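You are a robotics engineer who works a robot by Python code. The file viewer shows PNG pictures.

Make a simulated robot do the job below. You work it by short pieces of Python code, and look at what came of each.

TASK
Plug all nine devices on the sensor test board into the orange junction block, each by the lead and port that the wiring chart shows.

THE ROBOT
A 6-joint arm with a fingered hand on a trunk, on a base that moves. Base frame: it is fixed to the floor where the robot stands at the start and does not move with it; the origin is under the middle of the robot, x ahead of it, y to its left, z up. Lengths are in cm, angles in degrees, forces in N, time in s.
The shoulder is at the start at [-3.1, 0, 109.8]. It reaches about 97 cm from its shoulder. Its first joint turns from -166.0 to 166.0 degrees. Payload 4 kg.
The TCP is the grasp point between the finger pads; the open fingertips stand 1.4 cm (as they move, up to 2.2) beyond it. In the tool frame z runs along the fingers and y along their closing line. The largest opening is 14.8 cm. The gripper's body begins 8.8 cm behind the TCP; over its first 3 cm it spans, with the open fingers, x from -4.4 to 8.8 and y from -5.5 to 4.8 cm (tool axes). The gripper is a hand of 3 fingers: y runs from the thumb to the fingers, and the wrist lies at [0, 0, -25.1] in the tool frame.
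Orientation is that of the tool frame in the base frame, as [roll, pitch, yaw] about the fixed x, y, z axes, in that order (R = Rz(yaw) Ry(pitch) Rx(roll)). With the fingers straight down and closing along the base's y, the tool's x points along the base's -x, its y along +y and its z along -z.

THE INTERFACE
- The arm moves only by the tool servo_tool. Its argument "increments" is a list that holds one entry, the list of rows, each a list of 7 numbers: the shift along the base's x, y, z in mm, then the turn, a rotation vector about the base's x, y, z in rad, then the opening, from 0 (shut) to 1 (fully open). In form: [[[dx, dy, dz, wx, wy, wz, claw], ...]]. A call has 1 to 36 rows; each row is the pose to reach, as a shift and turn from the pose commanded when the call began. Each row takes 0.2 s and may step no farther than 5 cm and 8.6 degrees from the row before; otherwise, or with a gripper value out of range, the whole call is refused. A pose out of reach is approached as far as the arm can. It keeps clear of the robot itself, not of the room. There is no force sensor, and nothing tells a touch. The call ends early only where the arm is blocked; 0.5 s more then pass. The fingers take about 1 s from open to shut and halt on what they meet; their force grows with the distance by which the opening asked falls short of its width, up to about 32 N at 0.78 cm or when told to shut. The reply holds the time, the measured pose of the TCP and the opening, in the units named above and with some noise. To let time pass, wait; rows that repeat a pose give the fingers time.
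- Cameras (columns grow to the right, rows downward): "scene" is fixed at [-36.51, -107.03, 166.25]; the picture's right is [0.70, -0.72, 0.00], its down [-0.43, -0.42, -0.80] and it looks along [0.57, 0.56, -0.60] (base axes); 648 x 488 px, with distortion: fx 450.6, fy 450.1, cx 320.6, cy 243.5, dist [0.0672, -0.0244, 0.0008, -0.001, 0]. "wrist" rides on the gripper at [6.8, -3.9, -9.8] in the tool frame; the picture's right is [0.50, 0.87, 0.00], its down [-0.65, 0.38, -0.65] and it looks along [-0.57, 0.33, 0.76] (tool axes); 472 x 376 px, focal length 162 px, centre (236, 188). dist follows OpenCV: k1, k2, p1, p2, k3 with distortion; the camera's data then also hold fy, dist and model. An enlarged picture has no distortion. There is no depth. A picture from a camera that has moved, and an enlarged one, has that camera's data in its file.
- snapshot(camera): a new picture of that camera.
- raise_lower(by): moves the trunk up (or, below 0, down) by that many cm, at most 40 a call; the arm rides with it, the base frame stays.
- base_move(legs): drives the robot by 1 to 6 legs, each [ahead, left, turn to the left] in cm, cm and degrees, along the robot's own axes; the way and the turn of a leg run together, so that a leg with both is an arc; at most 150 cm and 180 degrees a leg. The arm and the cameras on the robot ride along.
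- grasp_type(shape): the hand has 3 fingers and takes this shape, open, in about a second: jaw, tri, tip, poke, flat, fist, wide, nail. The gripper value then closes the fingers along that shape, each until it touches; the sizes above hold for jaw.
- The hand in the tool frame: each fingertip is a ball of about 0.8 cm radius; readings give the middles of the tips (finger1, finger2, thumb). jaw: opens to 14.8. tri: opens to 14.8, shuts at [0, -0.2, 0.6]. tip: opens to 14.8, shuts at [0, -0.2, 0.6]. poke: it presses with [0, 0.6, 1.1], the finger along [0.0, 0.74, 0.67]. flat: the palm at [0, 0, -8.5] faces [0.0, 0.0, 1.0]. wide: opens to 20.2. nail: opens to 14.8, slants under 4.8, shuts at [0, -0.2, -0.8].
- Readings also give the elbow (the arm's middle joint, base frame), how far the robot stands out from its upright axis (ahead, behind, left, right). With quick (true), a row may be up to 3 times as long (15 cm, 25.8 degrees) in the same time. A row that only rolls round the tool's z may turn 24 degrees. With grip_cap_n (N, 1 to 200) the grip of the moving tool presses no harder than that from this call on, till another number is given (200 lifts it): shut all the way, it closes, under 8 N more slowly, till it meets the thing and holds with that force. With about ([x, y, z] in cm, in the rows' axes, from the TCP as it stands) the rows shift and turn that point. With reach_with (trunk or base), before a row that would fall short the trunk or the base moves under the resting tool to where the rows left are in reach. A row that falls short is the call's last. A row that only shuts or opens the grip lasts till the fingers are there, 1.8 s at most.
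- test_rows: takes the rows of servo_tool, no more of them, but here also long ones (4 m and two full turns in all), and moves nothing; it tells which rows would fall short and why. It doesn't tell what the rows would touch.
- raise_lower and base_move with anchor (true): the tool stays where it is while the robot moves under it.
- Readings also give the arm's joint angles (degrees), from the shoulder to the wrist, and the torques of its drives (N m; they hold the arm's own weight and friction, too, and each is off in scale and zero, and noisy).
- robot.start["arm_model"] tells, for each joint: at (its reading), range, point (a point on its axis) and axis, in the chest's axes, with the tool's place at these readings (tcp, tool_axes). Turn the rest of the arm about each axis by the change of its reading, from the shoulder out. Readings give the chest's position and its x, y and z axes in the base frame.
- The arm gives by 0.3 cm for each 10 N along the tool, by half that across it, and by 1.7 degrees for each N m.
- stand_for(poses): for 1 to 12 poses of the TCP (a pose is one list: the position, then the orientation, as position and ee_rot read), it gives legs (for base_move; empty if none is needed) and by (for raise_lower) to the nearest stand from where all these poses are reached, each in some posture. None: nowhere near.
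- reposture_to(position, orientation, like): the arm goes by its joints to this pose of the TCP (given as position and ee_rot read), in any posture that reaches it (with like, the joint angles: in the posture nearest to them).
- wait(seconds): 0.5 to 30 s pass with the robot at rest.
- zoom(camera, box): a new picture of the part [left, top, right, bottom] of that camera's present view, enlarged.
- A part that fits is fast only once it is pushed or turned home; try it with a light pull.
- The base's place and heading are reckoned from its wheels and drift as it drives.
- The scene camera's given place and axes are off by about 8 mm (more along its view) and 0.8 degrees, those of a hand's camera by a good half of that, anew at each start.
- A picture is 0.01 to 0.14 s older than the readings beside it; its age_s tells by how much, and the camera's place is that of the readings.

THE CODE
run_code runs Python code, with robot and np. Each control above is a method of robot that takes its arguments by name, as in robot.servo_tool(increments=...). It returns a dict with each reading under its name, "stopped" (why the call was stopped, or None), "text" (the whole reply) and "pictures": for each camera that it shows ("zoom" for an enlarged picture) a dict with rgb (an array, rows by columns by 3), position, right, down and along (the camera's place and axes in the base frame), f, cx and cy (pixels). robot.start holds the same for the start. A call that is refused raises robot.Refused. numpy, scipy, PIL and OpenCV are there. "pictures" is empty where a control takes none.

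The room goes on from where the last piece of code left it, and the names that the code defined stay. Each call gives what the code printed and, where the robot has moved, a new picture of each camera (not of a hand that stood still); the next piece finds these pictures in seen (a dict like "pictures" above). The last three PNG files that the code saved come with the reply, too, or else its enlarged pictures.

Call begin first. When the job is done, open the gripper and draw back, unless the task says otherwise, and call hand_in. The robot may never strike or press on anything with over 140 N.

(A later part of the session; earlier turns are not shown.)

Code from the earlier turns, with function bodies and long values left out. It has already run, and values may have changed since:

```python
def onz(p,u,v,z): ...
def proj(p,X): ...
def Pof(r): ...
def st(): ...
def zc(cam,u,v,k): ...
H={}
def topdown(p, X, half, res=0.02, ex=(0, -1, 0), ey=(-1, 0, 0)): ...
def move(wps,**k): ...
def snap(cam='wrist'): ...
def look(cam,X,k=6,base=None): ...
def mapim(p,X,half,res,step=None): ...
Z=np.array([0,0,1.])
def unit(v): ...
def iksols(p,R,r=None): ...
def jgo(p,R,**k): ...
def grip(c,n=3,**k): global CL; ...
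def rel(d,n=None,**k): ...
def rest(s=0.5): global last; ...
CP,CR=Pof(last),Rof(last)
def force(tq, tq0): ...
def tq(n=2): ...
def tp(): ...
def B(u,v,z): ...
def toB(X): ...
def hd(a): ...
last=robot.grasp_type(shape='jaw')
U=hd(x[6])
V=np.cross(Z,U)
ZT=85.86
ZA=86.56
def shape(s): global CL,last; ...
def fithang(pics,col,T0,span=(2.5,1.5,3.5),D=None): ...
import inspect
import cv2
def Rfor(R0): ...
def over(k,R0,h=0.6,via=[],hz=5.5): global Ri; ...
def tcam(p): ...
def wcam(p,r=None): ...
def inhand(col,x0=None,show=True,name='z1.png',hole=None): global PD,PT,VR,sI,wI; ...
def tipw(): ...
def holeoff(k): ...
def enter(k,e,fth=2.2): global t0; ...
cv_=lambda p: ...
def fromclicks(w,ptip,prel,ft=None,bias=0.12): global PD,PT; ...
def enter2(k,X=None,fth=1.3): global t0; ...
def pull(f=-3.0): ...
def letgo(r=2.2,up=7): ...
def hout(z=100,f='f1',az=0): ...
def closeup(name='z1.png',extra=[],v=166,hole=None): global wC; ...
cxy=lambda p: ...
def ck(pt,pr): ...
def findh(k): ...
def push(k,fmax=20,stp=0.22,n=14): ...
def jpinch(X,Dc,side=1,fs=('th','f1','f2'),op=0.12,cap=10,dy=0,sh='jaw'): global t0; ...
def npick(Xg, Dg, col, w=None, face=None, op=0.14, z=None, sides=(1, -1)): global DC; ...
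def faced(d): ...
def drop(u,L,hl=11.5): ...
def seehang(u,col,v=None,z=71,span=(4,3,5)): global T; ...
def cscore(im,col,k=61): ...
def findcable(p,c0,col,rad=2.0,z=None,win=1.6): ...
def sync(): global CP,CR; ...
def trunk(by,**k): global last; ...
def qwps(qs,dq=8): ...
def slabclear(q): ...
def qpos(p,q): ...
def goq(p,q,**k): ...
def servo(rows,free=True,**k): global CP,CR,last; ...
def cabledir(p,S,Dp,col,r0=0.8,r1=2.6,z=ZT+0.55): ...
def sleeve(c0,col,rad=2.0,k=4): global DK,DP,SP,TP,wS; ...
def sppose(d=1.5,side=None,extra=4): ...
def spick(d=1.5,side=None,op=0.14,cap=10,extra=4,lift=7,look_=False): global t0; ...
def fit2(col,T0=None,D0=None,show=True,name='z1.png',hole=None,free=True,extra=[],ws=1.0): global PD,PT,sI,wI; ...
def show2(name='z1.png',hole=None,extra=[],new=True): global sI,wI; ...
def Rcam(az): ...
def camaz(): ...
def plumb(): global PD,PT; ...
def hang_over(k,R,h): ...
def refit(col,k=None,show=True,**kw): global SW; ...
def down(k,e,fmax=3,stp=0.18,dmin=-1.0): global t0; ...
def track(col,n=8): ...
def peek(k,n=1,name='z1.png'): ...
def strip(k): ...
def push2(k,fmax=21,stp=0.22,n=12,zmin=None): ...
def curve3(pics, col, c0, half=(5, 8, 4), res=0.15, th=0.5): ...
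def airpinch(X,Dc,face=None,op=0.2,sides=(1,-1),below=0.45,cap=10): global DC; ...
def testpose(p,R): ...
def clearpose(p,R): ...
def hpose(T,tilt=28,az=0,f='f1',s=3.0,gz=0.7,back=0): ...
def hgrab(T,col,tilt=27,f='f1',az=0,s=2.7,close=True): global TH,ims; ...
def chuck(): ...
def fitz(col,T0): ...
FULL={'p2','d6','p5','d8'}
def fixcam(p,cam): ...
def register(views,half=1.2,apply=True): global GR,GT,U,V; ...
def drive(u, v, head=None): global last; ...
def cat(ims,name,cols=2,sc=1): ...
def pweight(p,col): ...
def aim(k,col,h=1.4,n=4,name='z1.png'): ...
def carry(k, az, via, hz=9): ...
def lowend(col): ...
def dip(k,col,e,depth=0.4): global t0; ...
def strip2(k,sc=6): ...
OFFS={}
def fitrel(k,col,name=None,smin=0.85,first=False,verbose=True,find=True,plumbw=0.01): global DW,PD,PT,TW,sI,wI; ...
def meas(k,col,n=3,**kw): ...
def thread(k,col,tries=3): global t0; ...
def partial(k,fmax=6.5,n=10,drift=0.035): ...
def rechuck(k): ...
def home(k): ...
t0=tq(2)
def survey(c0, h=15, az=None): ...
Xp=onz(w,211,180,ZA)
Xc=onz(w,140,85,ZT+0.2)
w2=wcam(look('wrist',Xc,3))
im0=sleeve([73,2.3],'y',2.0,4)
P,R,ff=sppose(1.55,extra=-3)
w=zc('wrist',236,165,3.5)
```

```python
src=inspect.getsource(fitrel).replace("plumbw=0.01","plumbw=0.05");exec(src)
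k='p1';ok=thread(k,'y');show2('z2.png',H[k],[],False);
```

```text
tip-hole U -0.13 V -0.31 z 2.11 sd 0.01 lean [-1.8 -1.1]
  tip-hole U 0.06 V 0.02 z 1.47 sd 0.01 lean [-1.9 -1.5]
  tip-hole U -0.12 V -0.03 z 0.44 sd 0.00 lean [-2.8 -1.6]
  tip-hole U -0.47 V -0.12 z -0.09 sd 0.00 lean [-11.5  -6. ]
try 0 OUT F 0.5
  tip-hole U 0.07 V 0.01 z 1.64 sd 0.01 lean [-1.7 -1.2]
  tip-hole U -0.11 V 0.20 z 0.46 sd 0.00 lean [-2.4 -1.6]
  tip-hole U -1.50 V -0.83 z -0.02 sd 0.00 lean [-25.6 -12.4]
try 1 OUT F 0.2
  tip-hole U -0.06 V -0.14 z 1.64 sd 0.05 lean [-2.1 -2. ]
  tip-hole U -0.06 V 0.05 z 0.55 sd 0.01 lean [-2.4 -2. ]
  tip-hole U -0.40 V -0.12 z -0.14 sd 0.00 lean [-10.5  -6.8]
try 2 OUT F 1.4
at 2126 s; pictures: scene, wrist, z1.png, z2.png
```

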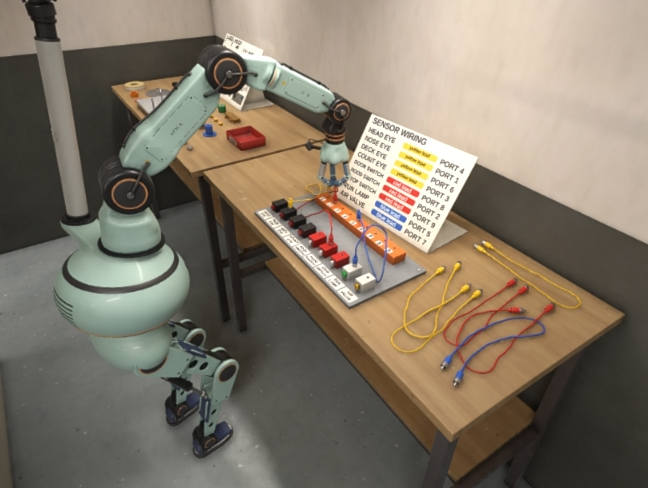

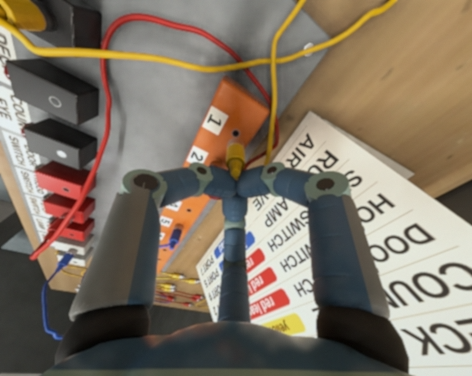

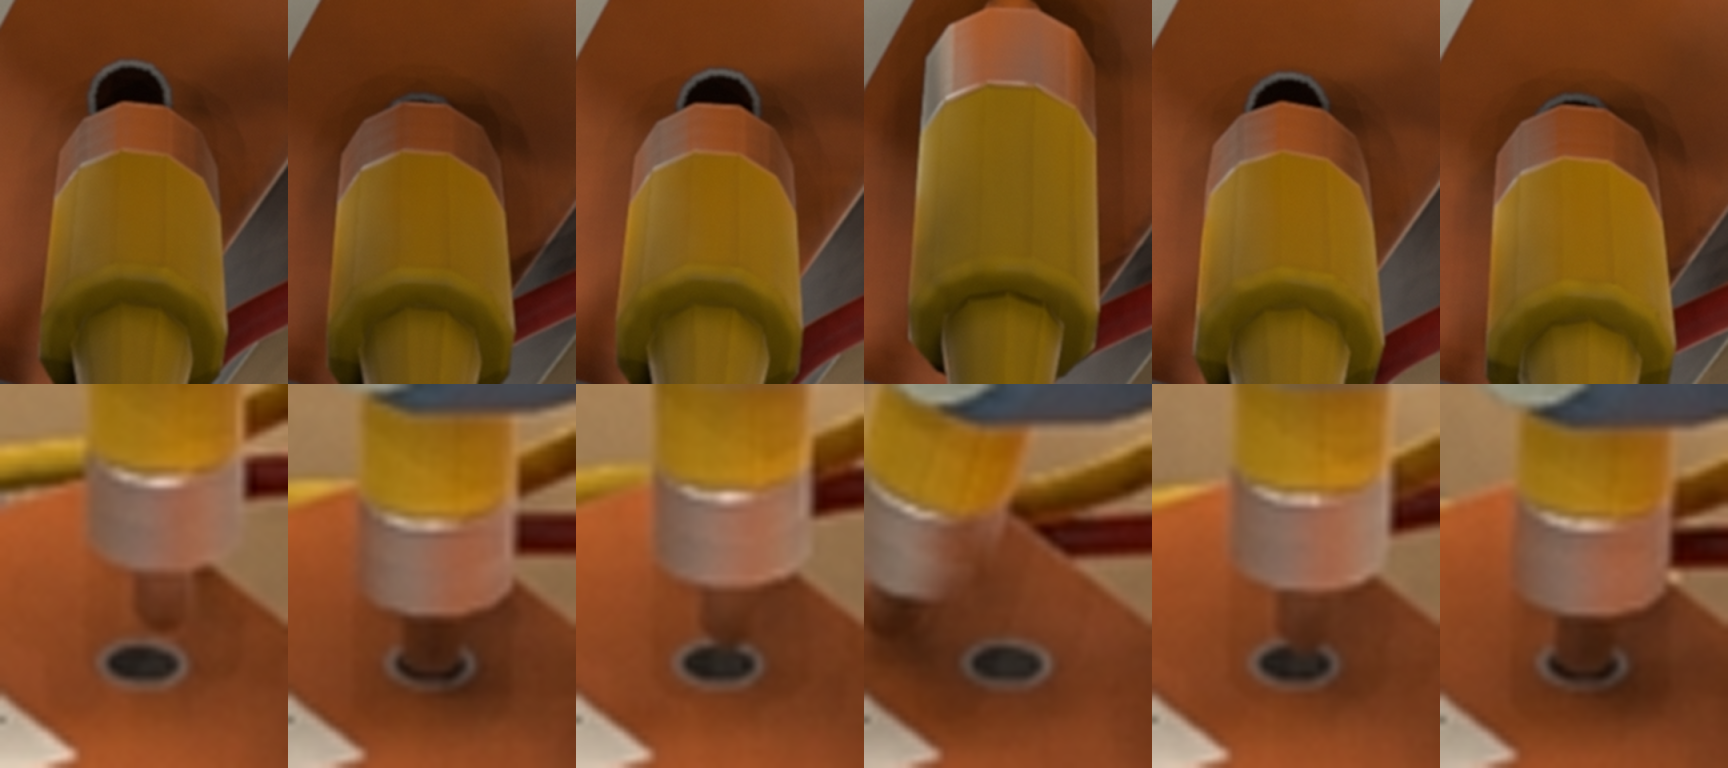

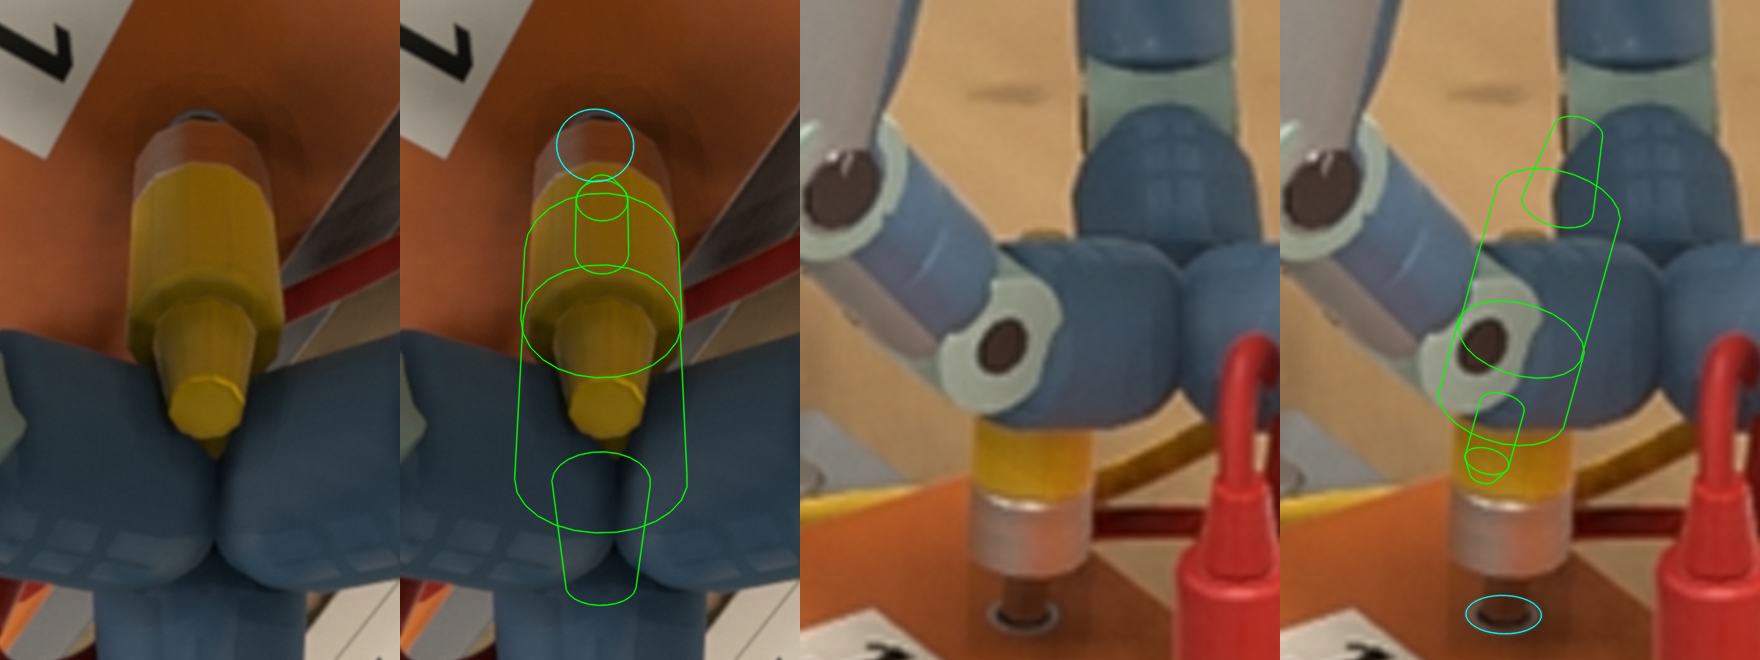

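```python
src=inspect.getsource(pweight).replace("return np.where(fing,-0.06,L-0.5)","return np.where(fing&(p['cam']=='scene'),-0.06,L-0.5)");exec(src)
def thread(k,col,tries=3):
    global t0
    OFFS.pop((k,'w'),None);OFFS.pop((k,'s'),None);ims=[]
    for tr in range(tries):
        rest(6);e=meas(k,col,first=True,plumbw=0.01)
        if -DW[2]<np.cos(np.radians(9)): print('plug is not plumb');show2('z1.png',H[k],[],False);return False
        if np.hypot(*e[:2])>0.3 or e[2]>1.9: rel([-e[0],-e[1],1.5-e[2]],n=4,free=False);rest(5);e=meas(k,col)
        rel([-e[0],-e[1],0.55-e[2]],n=3,free=False);rest(5);e=meas(k,col,2,find=False)
        g=0.7 if np.hypot(*e[:2])>0.1 else 0
        rel([-g*e[0],-g*e[1],0.2-e[2]],n=2,free=False);rest(7);t0=tq(2);ims+=peek(k,1,None);a=lowend(col)
        rel([0,0,-0.48],n=4,free=False);rest(0.5);ims+=peek(k,1,None);d=lowend(col)-a;e=meas(k,col,1,find=False,plumbw=0.004)
        ok=np.hypot(*e[:2])<0.33 and abs(d[0])<0.22 and -0.2<d[1]<0.35;print('try',tr,'IN' if ok else 'OUT',d,'F %.1f'%force(tq(2),t0)[2])
        if ok or tr==tries-1: break
        rel([0,0,1.8],n=6,free=False);plumb()
    cat(ims,'z1.png',6,0.7);return ok
plumb();ok=thread(k,'y',2);show2('z2.png',H[k],[],False);
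```

```text
tip-hole U 0.05 V -0.03 z 1.45 sd 0.01 lean [-2.9 -3. ]
  tip-hole U 0.02 V 0.05 z 0.59 sd 0.00 lean [-1.8 -1.9]
  tip-hole U -0.12 V -0.12 z -0.24 sd 0.00 lean [-6.3 -4.7]
try 0 IN [-0.01  0.04] F 1.5
at 2153 s; pictures: scene, wrist, z1.png, z2.png
```

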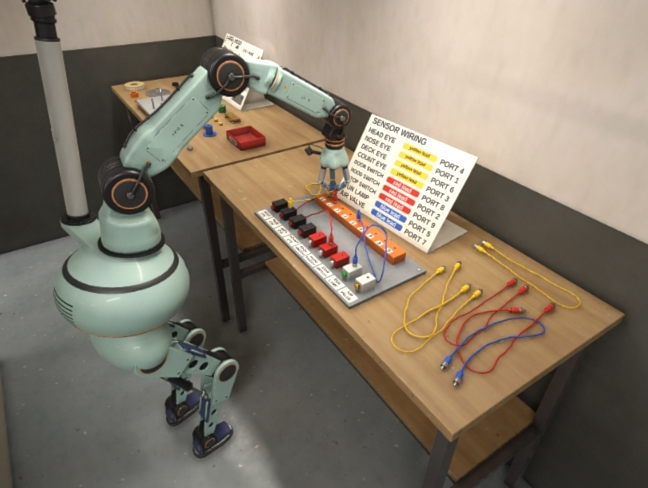

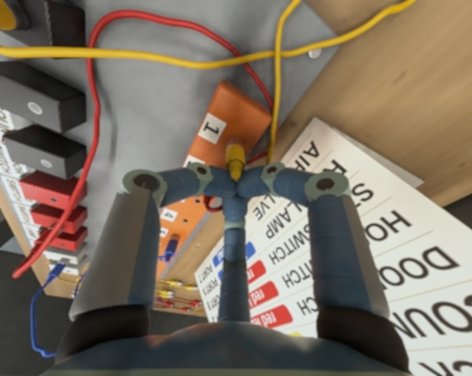

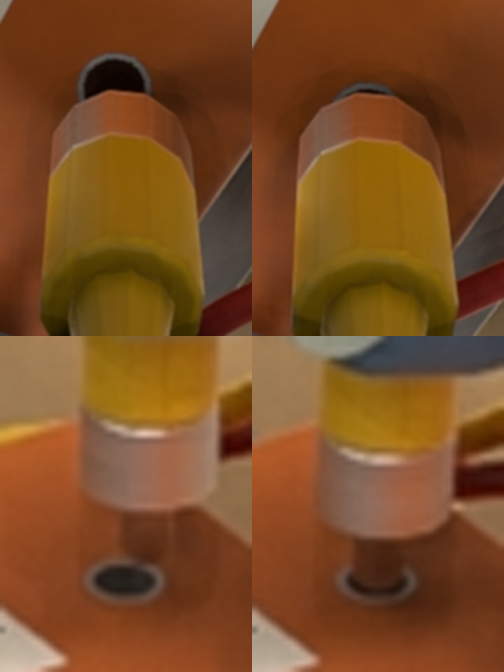

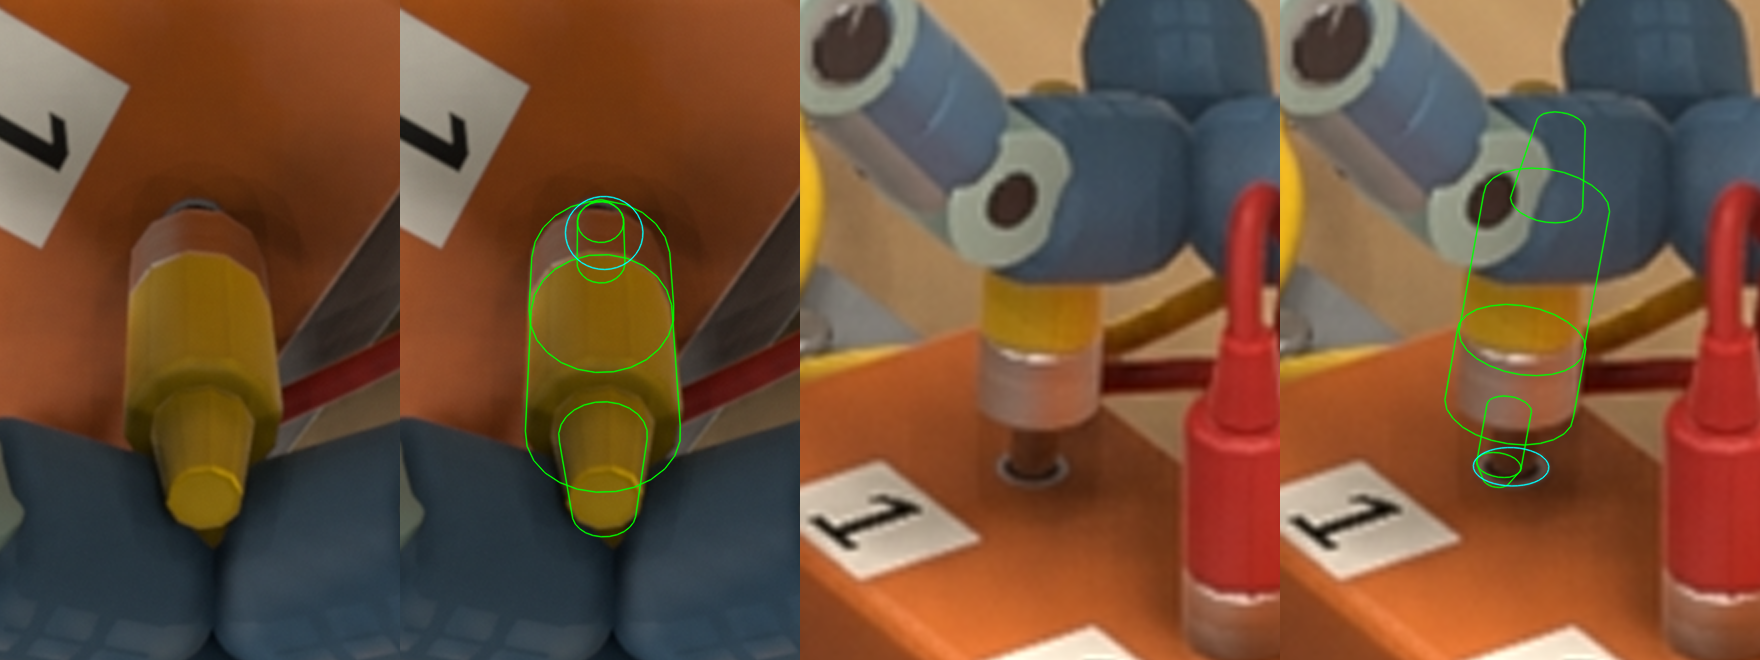

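```python
print(k, st() if callable(st) else None)
ims,F=partial('p1')
print(F)
cat(ims,'z1.png',2,1)
```

```text
t 2153.1 p [61.55, -19.85, 93.74] rot [-179.9, 0.1, 77.5] w 0.0 q [19.3, 35.8, 0.0, 77.7, 3.4, 58.3, -8.4] base [7.85, -0.76, 0.1]
p1 None
partial 3.71/2.5 3.56/3.2 3.44/4.1 3.13/5.0 3.02/5.4 2.96/8.0 [0.85 0.84 0.68]
[ 1.22 -0.58  7.95]
at 2159 s; pictures: scene, wrist, z1.png
```

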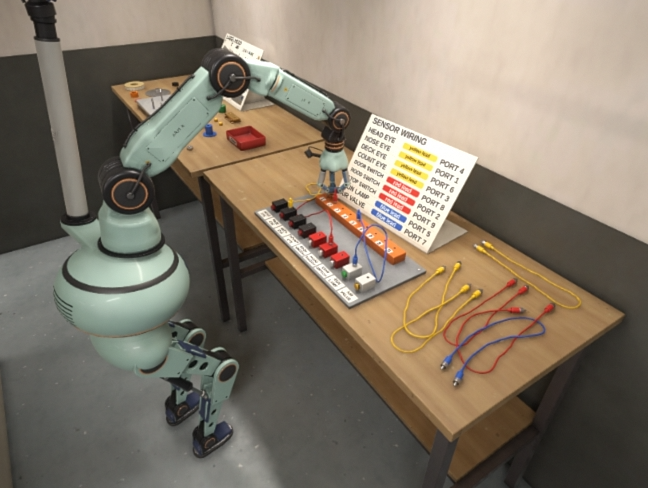

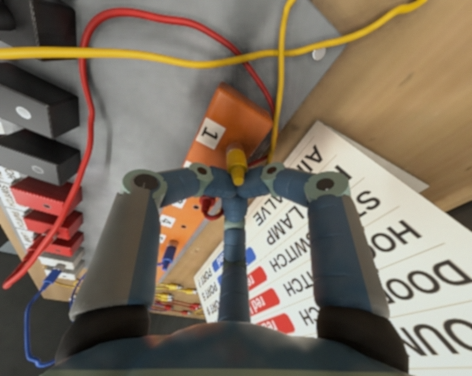

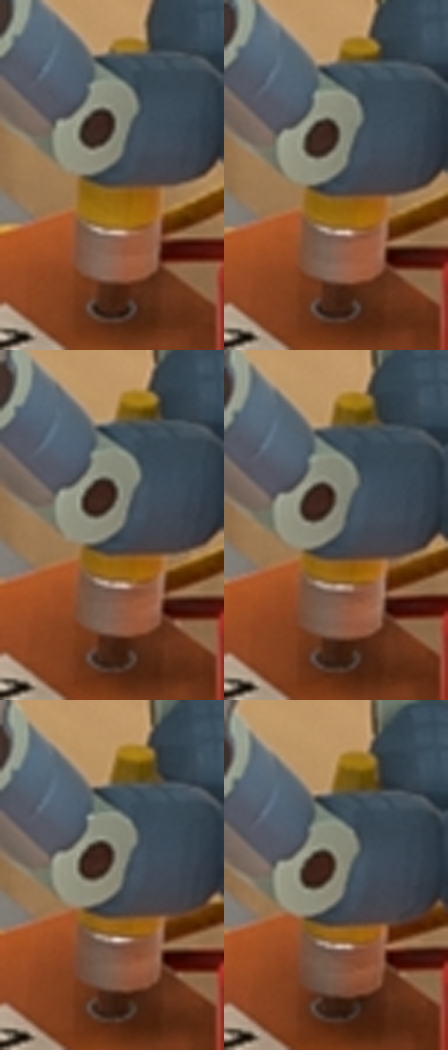

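```python
r=rechuck('p1')
try:
    cat(r,'z1.png',3,1)
except Exception as e: print(e, type(r))
import inspect
```

```text
at 2164 s; pictures: scene, wrist, z1.png
```

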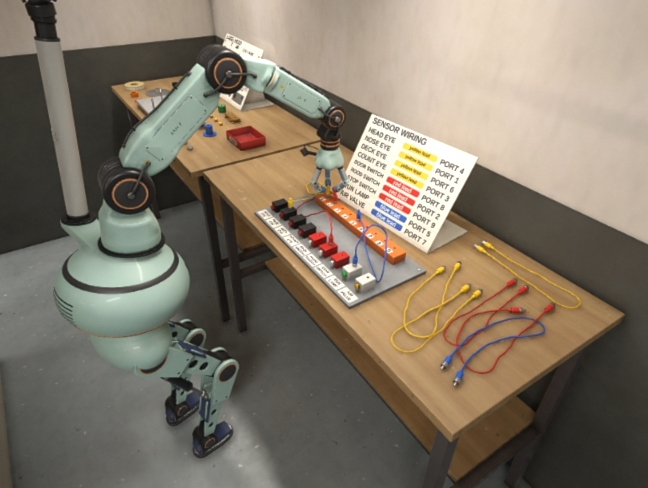

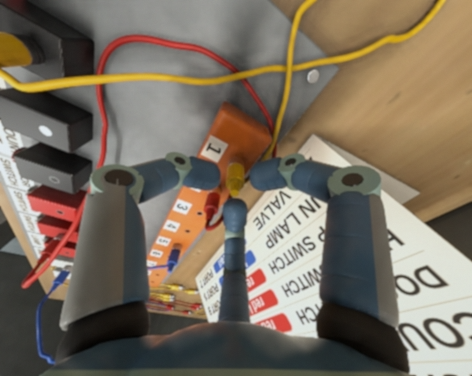

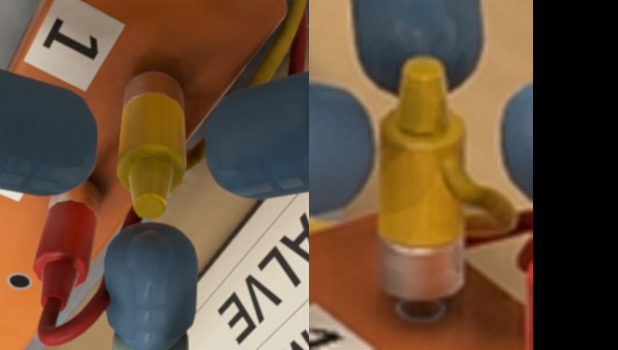

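```python
r=home('p1')
print(r if not isinstance(r,(list,tuple)) else len(r))
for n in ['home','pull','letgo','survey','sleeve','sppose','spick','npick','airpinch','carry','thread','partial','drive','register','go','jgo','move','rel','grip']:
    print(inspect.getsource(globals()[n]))
```

```text
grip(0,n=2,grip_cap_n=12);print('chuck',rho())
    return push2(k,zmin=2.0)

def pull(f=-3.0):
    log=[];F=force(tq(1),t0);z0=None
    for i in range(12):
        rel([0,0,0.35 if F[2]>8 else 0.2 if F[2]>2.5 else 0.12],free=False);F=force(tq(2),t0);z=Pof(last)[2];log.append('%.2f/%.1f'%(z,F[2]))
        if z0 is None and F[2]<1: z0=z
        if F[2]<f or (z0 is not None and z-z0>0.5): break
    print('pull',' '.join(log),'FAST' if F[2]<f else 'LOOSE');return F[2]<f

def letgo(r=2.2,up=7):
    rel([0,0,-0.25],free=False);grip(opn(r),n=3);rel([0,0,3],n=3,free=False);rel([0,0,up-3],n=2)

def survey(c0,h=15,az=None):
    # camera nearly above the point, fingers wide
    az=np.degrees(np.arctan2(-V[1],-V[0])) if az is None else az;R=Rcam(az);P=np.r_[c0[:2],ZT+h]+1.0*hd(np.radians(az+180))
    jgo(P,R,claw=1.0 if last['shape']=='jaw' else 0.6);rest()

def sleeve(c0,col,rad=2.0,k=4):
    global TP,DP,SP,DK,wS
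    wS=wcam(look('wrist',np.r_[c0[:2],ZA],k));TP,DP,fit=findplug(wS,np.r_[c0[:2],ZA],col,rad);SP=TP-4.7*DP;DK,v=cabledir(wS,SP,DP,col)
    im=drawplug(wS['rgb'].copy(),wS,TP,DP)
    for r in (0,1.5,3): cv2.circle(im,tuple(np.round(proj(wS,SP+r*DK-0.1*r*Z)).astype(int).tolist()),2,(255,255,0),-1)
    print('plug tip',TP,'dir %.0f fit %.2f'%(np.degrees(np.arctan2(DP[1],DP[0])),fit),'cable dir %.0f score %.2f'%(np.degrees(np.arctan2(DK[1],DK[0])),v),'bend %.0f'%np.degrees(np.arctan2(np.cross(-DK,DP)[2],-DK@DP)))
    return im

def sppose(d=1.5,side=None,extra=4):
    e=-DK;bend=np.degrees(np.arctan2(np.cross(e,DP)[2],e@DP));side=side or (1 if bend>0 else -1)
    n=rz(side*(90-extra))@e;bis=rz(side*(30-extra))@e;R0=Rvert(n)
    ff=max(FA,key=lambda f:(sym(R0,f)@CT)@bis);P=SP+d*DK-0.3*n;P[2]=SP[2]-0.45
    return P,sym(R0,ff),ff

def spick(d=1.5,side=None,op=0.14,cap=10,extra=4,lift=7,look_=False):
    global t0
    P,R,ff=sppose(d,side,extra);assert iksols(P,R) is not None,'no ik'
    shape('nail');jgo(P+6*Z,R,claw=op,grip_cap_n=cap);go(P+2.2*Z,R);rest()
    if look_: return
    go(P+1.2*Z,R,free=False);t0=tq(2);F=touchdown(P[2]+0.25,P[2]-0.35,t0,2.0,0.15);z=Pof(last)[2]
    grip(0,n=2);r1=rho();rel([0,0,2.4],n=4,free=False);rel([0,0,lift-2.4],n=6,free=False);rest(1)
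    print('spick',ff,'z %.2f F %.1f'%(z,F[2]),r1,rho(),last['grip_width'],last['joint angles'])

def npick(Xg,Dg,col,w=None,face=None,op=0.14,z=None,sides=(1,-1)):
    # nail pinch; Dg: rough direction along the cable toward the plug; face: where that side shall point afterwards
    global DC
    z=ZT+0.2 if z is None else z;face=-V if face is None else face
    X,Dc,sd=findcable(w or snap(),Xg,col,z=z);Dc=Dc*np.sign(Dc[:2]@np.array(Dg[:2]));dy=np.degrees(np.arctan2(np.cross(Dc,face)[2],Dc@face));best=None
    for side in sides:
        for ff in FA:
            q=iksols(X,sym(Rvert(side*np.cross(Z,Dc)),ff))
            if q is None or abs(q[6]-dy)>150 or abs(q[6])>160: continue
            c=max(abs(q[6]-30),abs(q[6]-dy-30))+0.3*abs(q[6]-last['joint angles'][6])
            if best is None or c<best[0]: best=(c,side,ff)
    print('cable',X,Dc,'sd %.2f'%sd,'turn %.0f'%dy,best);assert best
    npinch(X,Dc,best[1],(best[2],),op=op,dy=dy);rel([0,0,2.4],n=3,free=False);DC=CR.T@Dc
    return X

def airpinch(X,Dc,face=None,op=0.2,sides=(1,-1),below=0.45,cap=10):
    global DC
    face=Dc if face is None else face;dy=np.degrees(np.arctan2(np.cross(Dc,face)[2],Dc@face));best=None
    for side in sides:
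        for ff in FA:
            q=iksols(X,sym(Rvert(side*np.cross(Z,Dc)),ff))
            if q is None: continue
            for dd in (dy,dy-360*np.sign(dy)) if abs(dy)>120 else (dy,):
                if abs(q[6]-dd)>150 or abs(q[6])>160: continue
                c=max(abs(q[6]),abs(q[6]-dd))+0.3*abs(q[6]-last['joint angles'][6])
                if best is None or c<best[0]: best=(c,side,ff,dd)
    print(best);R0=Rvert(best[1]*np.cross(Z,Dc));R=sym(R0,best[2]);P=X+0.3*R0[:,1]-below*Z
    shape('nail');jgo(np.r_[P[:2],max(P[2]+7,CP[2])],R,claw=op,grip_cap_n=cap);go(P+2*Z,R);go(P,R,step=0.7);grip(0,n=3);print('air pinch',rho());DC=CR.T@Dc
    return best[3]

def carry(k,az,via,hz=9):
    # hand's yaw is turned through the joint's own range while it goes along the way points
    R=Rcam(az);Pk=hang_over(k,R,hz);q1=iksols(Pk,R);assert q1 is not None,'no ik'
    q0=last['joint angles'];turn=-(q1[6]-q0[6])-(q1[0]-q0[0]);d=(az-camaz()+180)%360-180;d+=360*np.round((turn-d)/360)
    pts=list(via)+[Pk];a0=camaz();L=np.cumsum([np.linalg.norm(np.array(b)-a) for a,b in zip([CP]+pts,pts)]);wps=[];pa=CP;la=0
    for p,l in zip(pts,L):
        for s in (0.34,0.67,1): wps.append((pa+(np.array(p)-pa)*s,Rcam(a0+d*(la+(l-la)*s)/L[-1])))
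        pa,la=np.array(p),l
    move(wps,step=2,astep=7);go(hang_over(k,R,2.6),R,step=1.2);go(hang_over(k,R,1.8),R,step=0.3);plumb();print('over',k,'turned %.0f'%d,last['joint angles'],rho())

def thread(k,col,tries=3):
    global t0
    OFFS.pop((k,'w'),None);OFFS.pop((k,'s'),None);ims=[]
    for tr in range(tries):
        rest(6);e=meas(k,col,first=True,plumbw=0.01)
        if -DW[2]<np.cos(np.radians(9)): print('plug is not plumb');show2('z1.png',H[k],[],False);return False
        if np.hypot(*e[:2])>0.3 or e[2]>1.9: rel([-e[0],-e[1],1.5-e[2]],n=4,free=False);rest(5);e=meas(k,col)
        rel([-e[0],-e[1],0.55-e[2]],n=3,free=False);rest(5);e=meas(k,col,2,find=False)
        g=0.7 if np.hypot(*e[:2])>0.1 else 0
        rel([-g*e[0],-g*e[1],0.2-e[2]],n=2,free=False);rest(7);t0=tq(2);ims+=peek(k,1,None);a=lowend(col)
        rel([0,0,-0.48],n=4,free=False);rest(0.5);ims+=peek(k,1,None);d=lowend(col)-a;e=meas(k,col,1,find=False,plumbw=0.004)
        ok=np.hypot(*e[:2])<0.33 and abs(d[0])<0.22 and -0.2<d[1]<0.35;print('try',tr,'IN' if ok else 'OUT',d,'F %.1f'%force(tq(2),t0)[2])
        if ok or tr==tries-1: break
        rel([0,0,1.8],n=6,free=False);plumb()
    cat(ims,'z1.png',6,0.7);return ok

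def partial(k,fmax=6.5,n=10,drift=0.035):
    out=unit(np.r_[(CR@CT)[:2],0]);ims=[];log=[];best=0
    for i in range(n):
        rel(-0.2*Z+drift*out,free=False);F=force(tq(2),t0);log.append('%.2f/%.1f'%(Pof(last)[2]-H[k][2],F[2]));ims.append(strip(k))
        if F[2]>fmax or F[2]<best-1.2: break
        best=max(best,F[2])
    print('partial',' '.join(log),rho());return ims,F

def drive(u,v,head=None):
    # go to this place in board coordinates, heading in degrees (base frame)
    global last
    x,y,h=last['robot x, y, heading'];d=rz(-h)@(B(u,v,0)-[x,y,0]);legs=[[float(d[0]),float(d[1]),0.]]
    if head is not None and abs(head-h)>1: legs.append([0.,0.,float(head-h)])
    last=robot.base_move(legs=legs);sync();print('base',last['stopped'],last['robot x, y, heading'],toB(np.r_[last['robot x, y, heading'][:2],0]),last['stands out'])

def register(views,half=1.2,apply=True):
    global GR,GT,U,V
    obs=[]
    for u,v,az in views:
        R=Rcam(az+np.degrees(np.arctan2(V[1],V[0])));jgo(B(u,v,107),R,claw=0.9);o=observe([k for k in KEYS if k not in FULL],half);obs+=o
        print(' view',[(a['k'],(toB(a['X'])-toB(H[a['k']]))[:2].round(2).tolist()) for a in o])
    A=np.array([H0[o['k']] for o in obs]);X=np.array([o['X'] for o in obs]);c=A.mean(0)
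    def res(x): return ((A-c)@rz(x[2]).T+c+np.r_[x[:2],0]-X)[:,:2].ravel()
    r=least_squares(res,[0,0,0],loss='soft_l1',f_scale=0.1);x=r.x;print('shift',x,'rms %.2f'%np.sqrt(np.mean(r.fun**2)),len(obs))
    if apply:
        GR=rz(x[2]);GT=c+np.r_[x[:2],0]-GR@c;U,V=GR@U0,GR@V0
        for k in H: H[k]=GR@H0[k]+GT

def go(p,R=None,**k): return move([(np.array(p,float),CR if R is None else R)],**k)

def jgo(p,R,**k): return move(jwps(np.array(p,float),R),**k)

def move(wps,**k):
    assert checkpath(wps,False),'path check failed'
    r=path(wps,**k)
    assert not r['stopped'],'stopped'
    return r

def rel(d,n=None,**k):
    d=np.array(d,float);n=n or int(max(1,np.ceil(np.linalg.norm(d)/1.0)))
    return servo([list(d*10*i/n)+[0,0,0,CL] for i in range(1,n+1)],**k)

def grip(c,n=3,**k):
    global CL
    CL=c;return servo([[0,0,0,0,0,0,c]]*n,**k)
at 2174 s; pictures: scene, wrist, 3493_zoom.png, 3497_zoom.png, 3501_zoom.png
```

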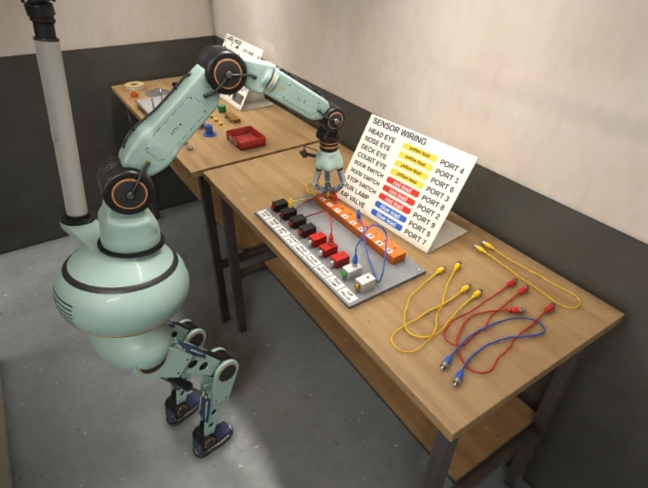

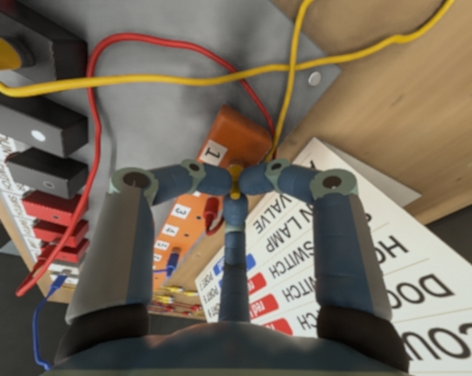

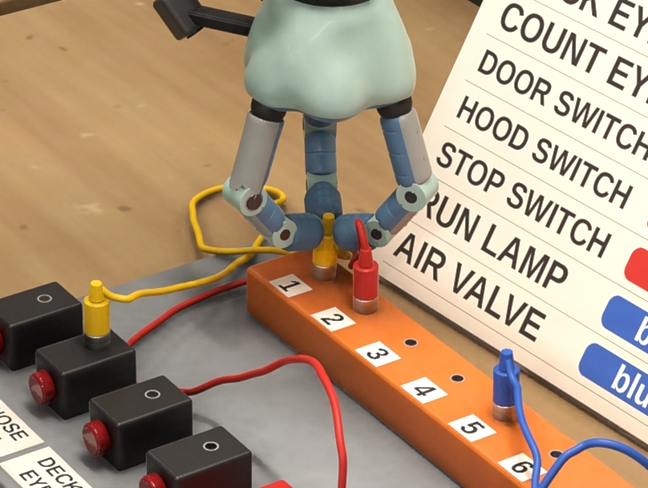

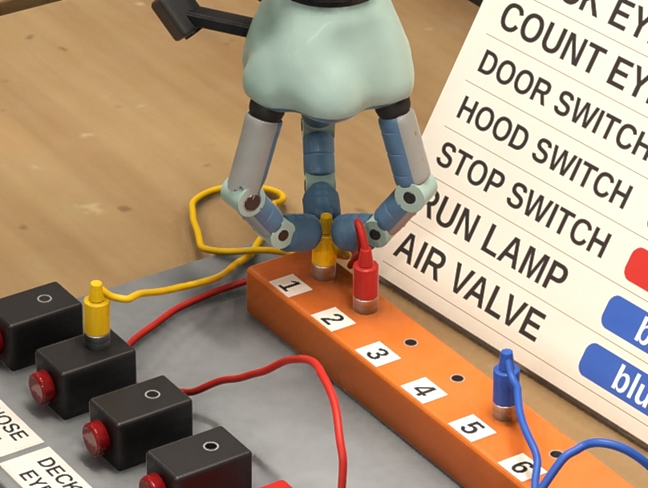

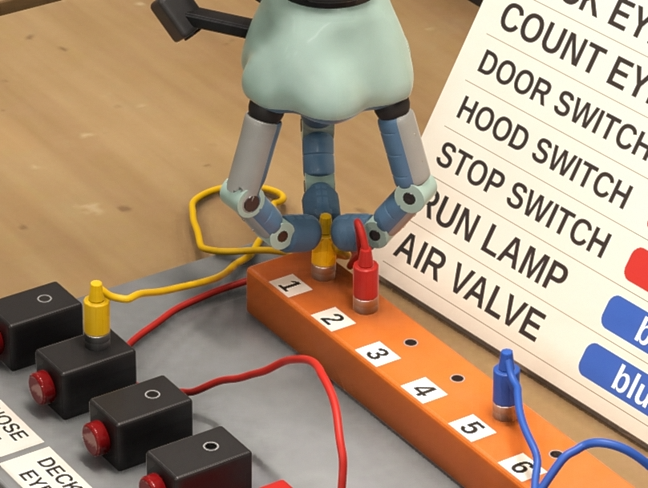

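```python
print(Pof(last)-H['p1'],force(tq(2),t0))
ok=pull()
if ok:
    letgo(2.8,8);FULL.add('p1')
```

```text
[ 0.24 -0.15  2.72] [-0.85  2.05 21.08]
pull 92.75/12.8 92.78/6.3 92.69/4.3 92.72/0.4 92.86/-1.9 93.11/-3.5 FAST
at 2185 s; pictures: scene, wrist
```

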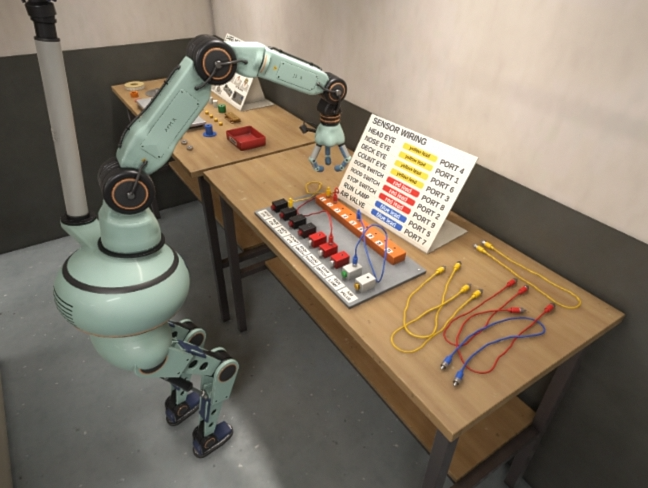

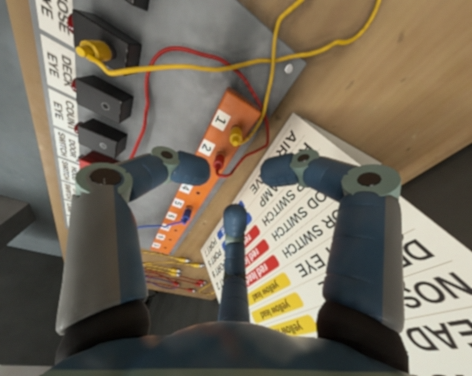

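```python
a=look('scene',B(16,-6,90),4)['rgb'];b=look('scene',B(62,0,86),2.6)['rgb'];c=look('scene',H['p1']+2*Z,6)['rgb']
cat([a,b,c],'z1.png',2,1.3)
```

```text
at 2185 s; pictures: z1.png
```

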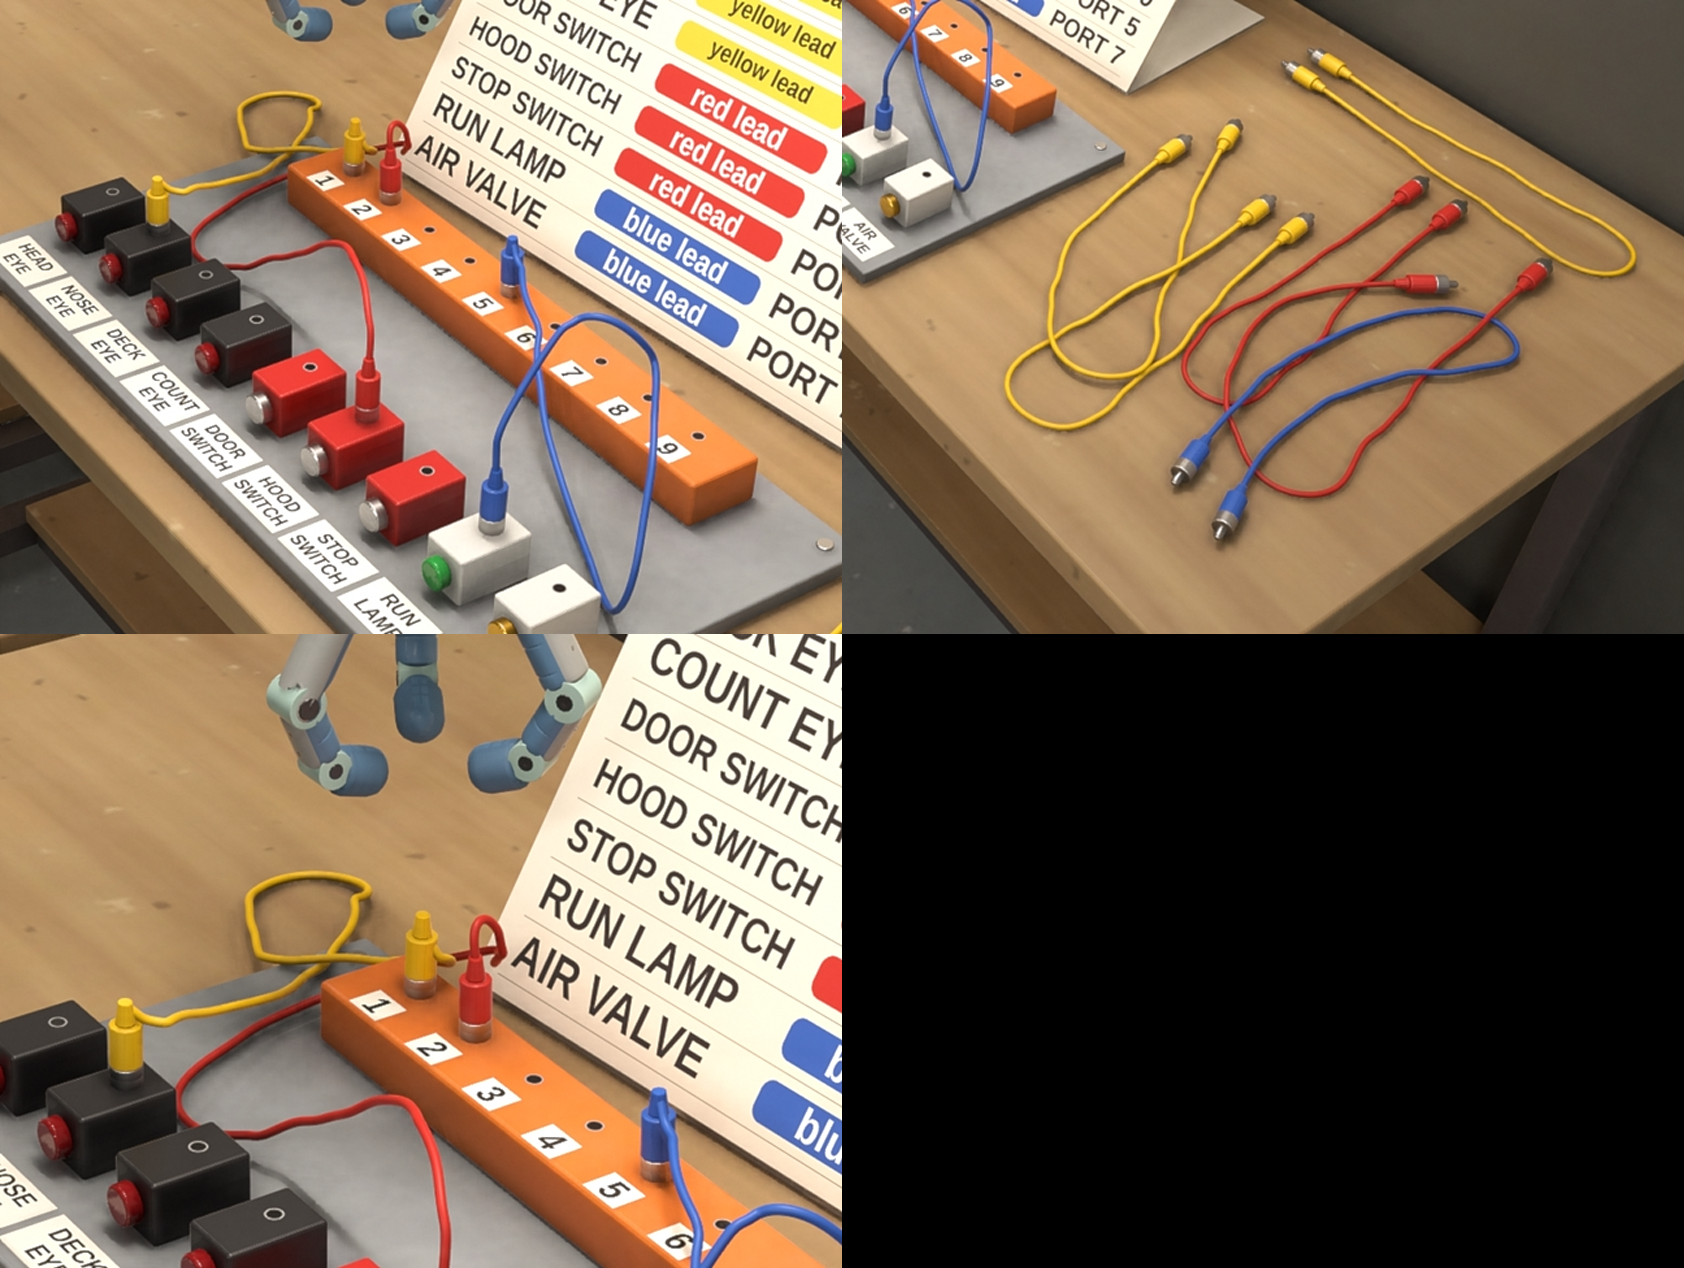

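```python
print({k:toB(H[k]).round(1).tolist() for k in H})
```

```text
{'d1': [-6.0, -14.3, 90.0], 'p1': [0.0, 0.0, 90.0], 'd2': [-0.3, -14.3, 90.0], 'p2': [4.2, 0.0, 90.0], 'd3': [5.4, -14.3, 90.0], 'p3': [8.4, 0.0, 90.0], 'd4': [11.1, -14.3, 90.0], 'p4': [12.6, 0.0, 90.0], 'd5': [16.8, -14.3, 90.0], 'p5': [16.8, 0.0, 90.0], 'd6': [22.5, -14.3, 90.0], 'p6': [21.0, 0.0, 90.0], 'd7': [28.2, -14.3, 90.0], 'p7': [25.2, 0.0, 90.0], 'd8': [33.9, -14.3, 90.0], 'p8': [29.4, 0.0, 90.0], 'd9': [39.6, -14.3, 90.0], 'p9': [33.6, -0.0, 90.0]}
at 2185 s; pictures: none, as the robot has not moved
```

```python
from PIL import Image
def bgrid(im,u,v,half,res,step=5):
    im=np.ascontiguousarray(im);n=im.shape[0]//2
    for uu in np.arange(np.ceil((u-half)/step)*step,u+half,step):
        j=int(round((uu-u)/res+n));cv2.putText(im,'%g'%uu,(j-8,12),0,0.42,(255,255,255),1)
        for vv in np.arange(np.ceil((v-half)/step)*step,v+half,step):
            i=int(round((v-vv)/res+n));cv2.circle(im,(j,i),1,(0,255,255),-1)
    for vv in np.arange(np.ceil((v-half)/step)*step,v+half,step):
        i=int(round((v-vv)/res+n));cv2.putText(im,'%g'%vv,(2,i+4),0,0.42,(255,255,255),1)
    return im
def bmap(u,v,half,res=0.06,z=None,cam='scene',k=3,step=5):
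    X=B(u,v,ZT+0.3 if z is None else z);cv=(lambda p:p) if cam=='scene' else wcam
    b=cv(snap(cam));out=topdown(b,X,half,res,U,-V)[0].copy();Wd,Hd=(648,488) if cam=='scene' else (472,376)
    cs=np.array([proj(b,X+i*half*U+j*half*V) for i in(-1,1) for j in (-1,1)])
    lo=np.maximum(cs.min(0),0);hi=np.minimum(cs.max(0),[Wd,Hd]);w,h=Wd/k*0.9,Hd/k*0.9
    nx=int(np.ceil((hi[0]-lo[0])/w));ny=int(np.ceil((hi[1]-lo[1])/h))
    for i in range(nx):
        for j in range(ny):
            zz=cv(zc(cam,lo[0]+(i+.5)*(hi[0]-lo[0])/nx,lo[1]+(j+.5)*(hi[1]-lo[1])/ny,k))
            im,_=topdown(zz,X,half,res,U,-V);m=dict(zz);m['rgb']=np.full_like(zz['rgb'],255);mk=topdown(m,X,half,res,U,-V)[0][:,:,0]>=255
            out[mk]=im[mk]
    return bgrid(out,u,v,half,res,step)
Image.fromarray(bmap(62,2,34,0.06)).save('z1.png')
```

```text
at 2185 s; pictures: z1.png
```

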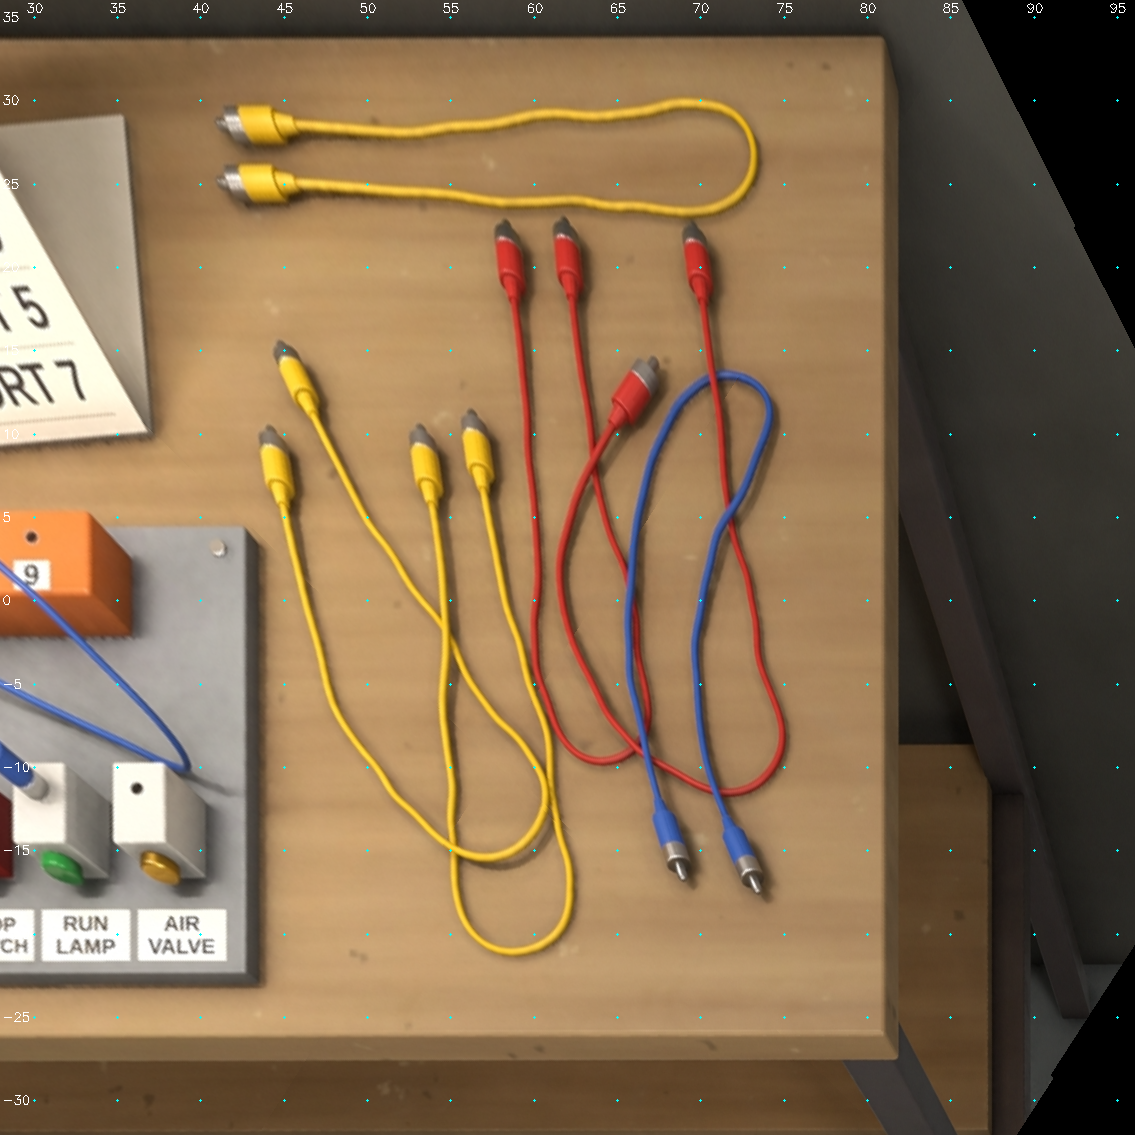

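```python
shape('jaw')
jgo(B(2,-12,118),Rcam(167),claw=0.5)
print(last['stands out'])
drive(36,-55.8)
st()
```

```text
[48.7, 29.3, 36.4, 26.0]
base None [-1.08, -40.16, -0.1] [ 35.11 -55.54   0.  ] [48.7, 29.3, 36.5, 26.0]
t 2192.2 p [39.86, -57.01, 118.07] rot [179.9, 0.1, 137.5] w 7.24 q [24.1, 5.5, 0.0, 86.0, 3.8, 80.2, -71.8] base [-1.08, -40.16, -0.1]
at 2192 s; pictures: scene, wrist
```

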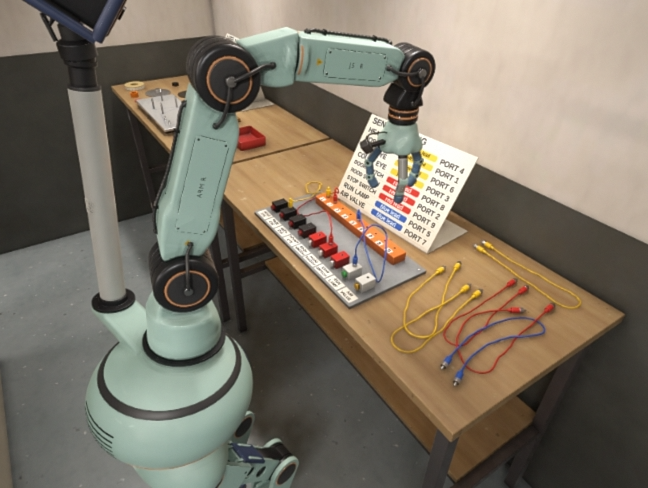

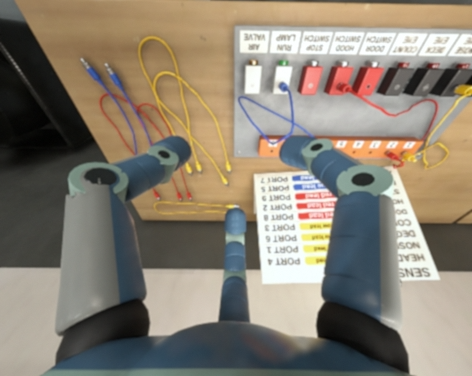

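```python
register([(28,-8,180),(16,-8,180),(3,-8,180)],half=1.8)
print(toB(np.r_[last['robot x, y, heading'][:2],0]))
```

```text
view [('d4', [-0.34, -0.02]), ('d5', [-0.34, -0.04]), ('p6', [-0.3, -0.05]), ('d7', [-0.35, -0.08]), ('p7', [-0.29, -0.07]), ('p8', [-0.29, -0.09]), ('d9', [-0.34, -0.12]), ('p9', [-0.3, -0.11])]
 view [('d3', [-0.4, 0.22]), ('p3', [-0.34, 0.21]), ('d4', [-0.39, 0.18]), ('p4', [-0.33, 0.19]), ('d5', [-0.4, 0.15]), ('p6', [-0.31, 0.18]), ('d7', [-0.4, 0.12]), ('p7', [-0.34, 0.13]), ('p8', [-0.33, 0.11])]
 view [('d1', [-0.52, 0.11]), ('p3', [-0.47, 0.08]), ('p4', [-0.46, 0.06]), ('d5', [-0.5, 0.05])]
shift [ 0.14  0.33 -0.27] rms 0.08 21
[ 35.78 -55.5    0.  ]
at 2198 s; pictures: scene, wrist, 3565_zoom.png, 3566_zoom.png, 3567_zoom.png
```

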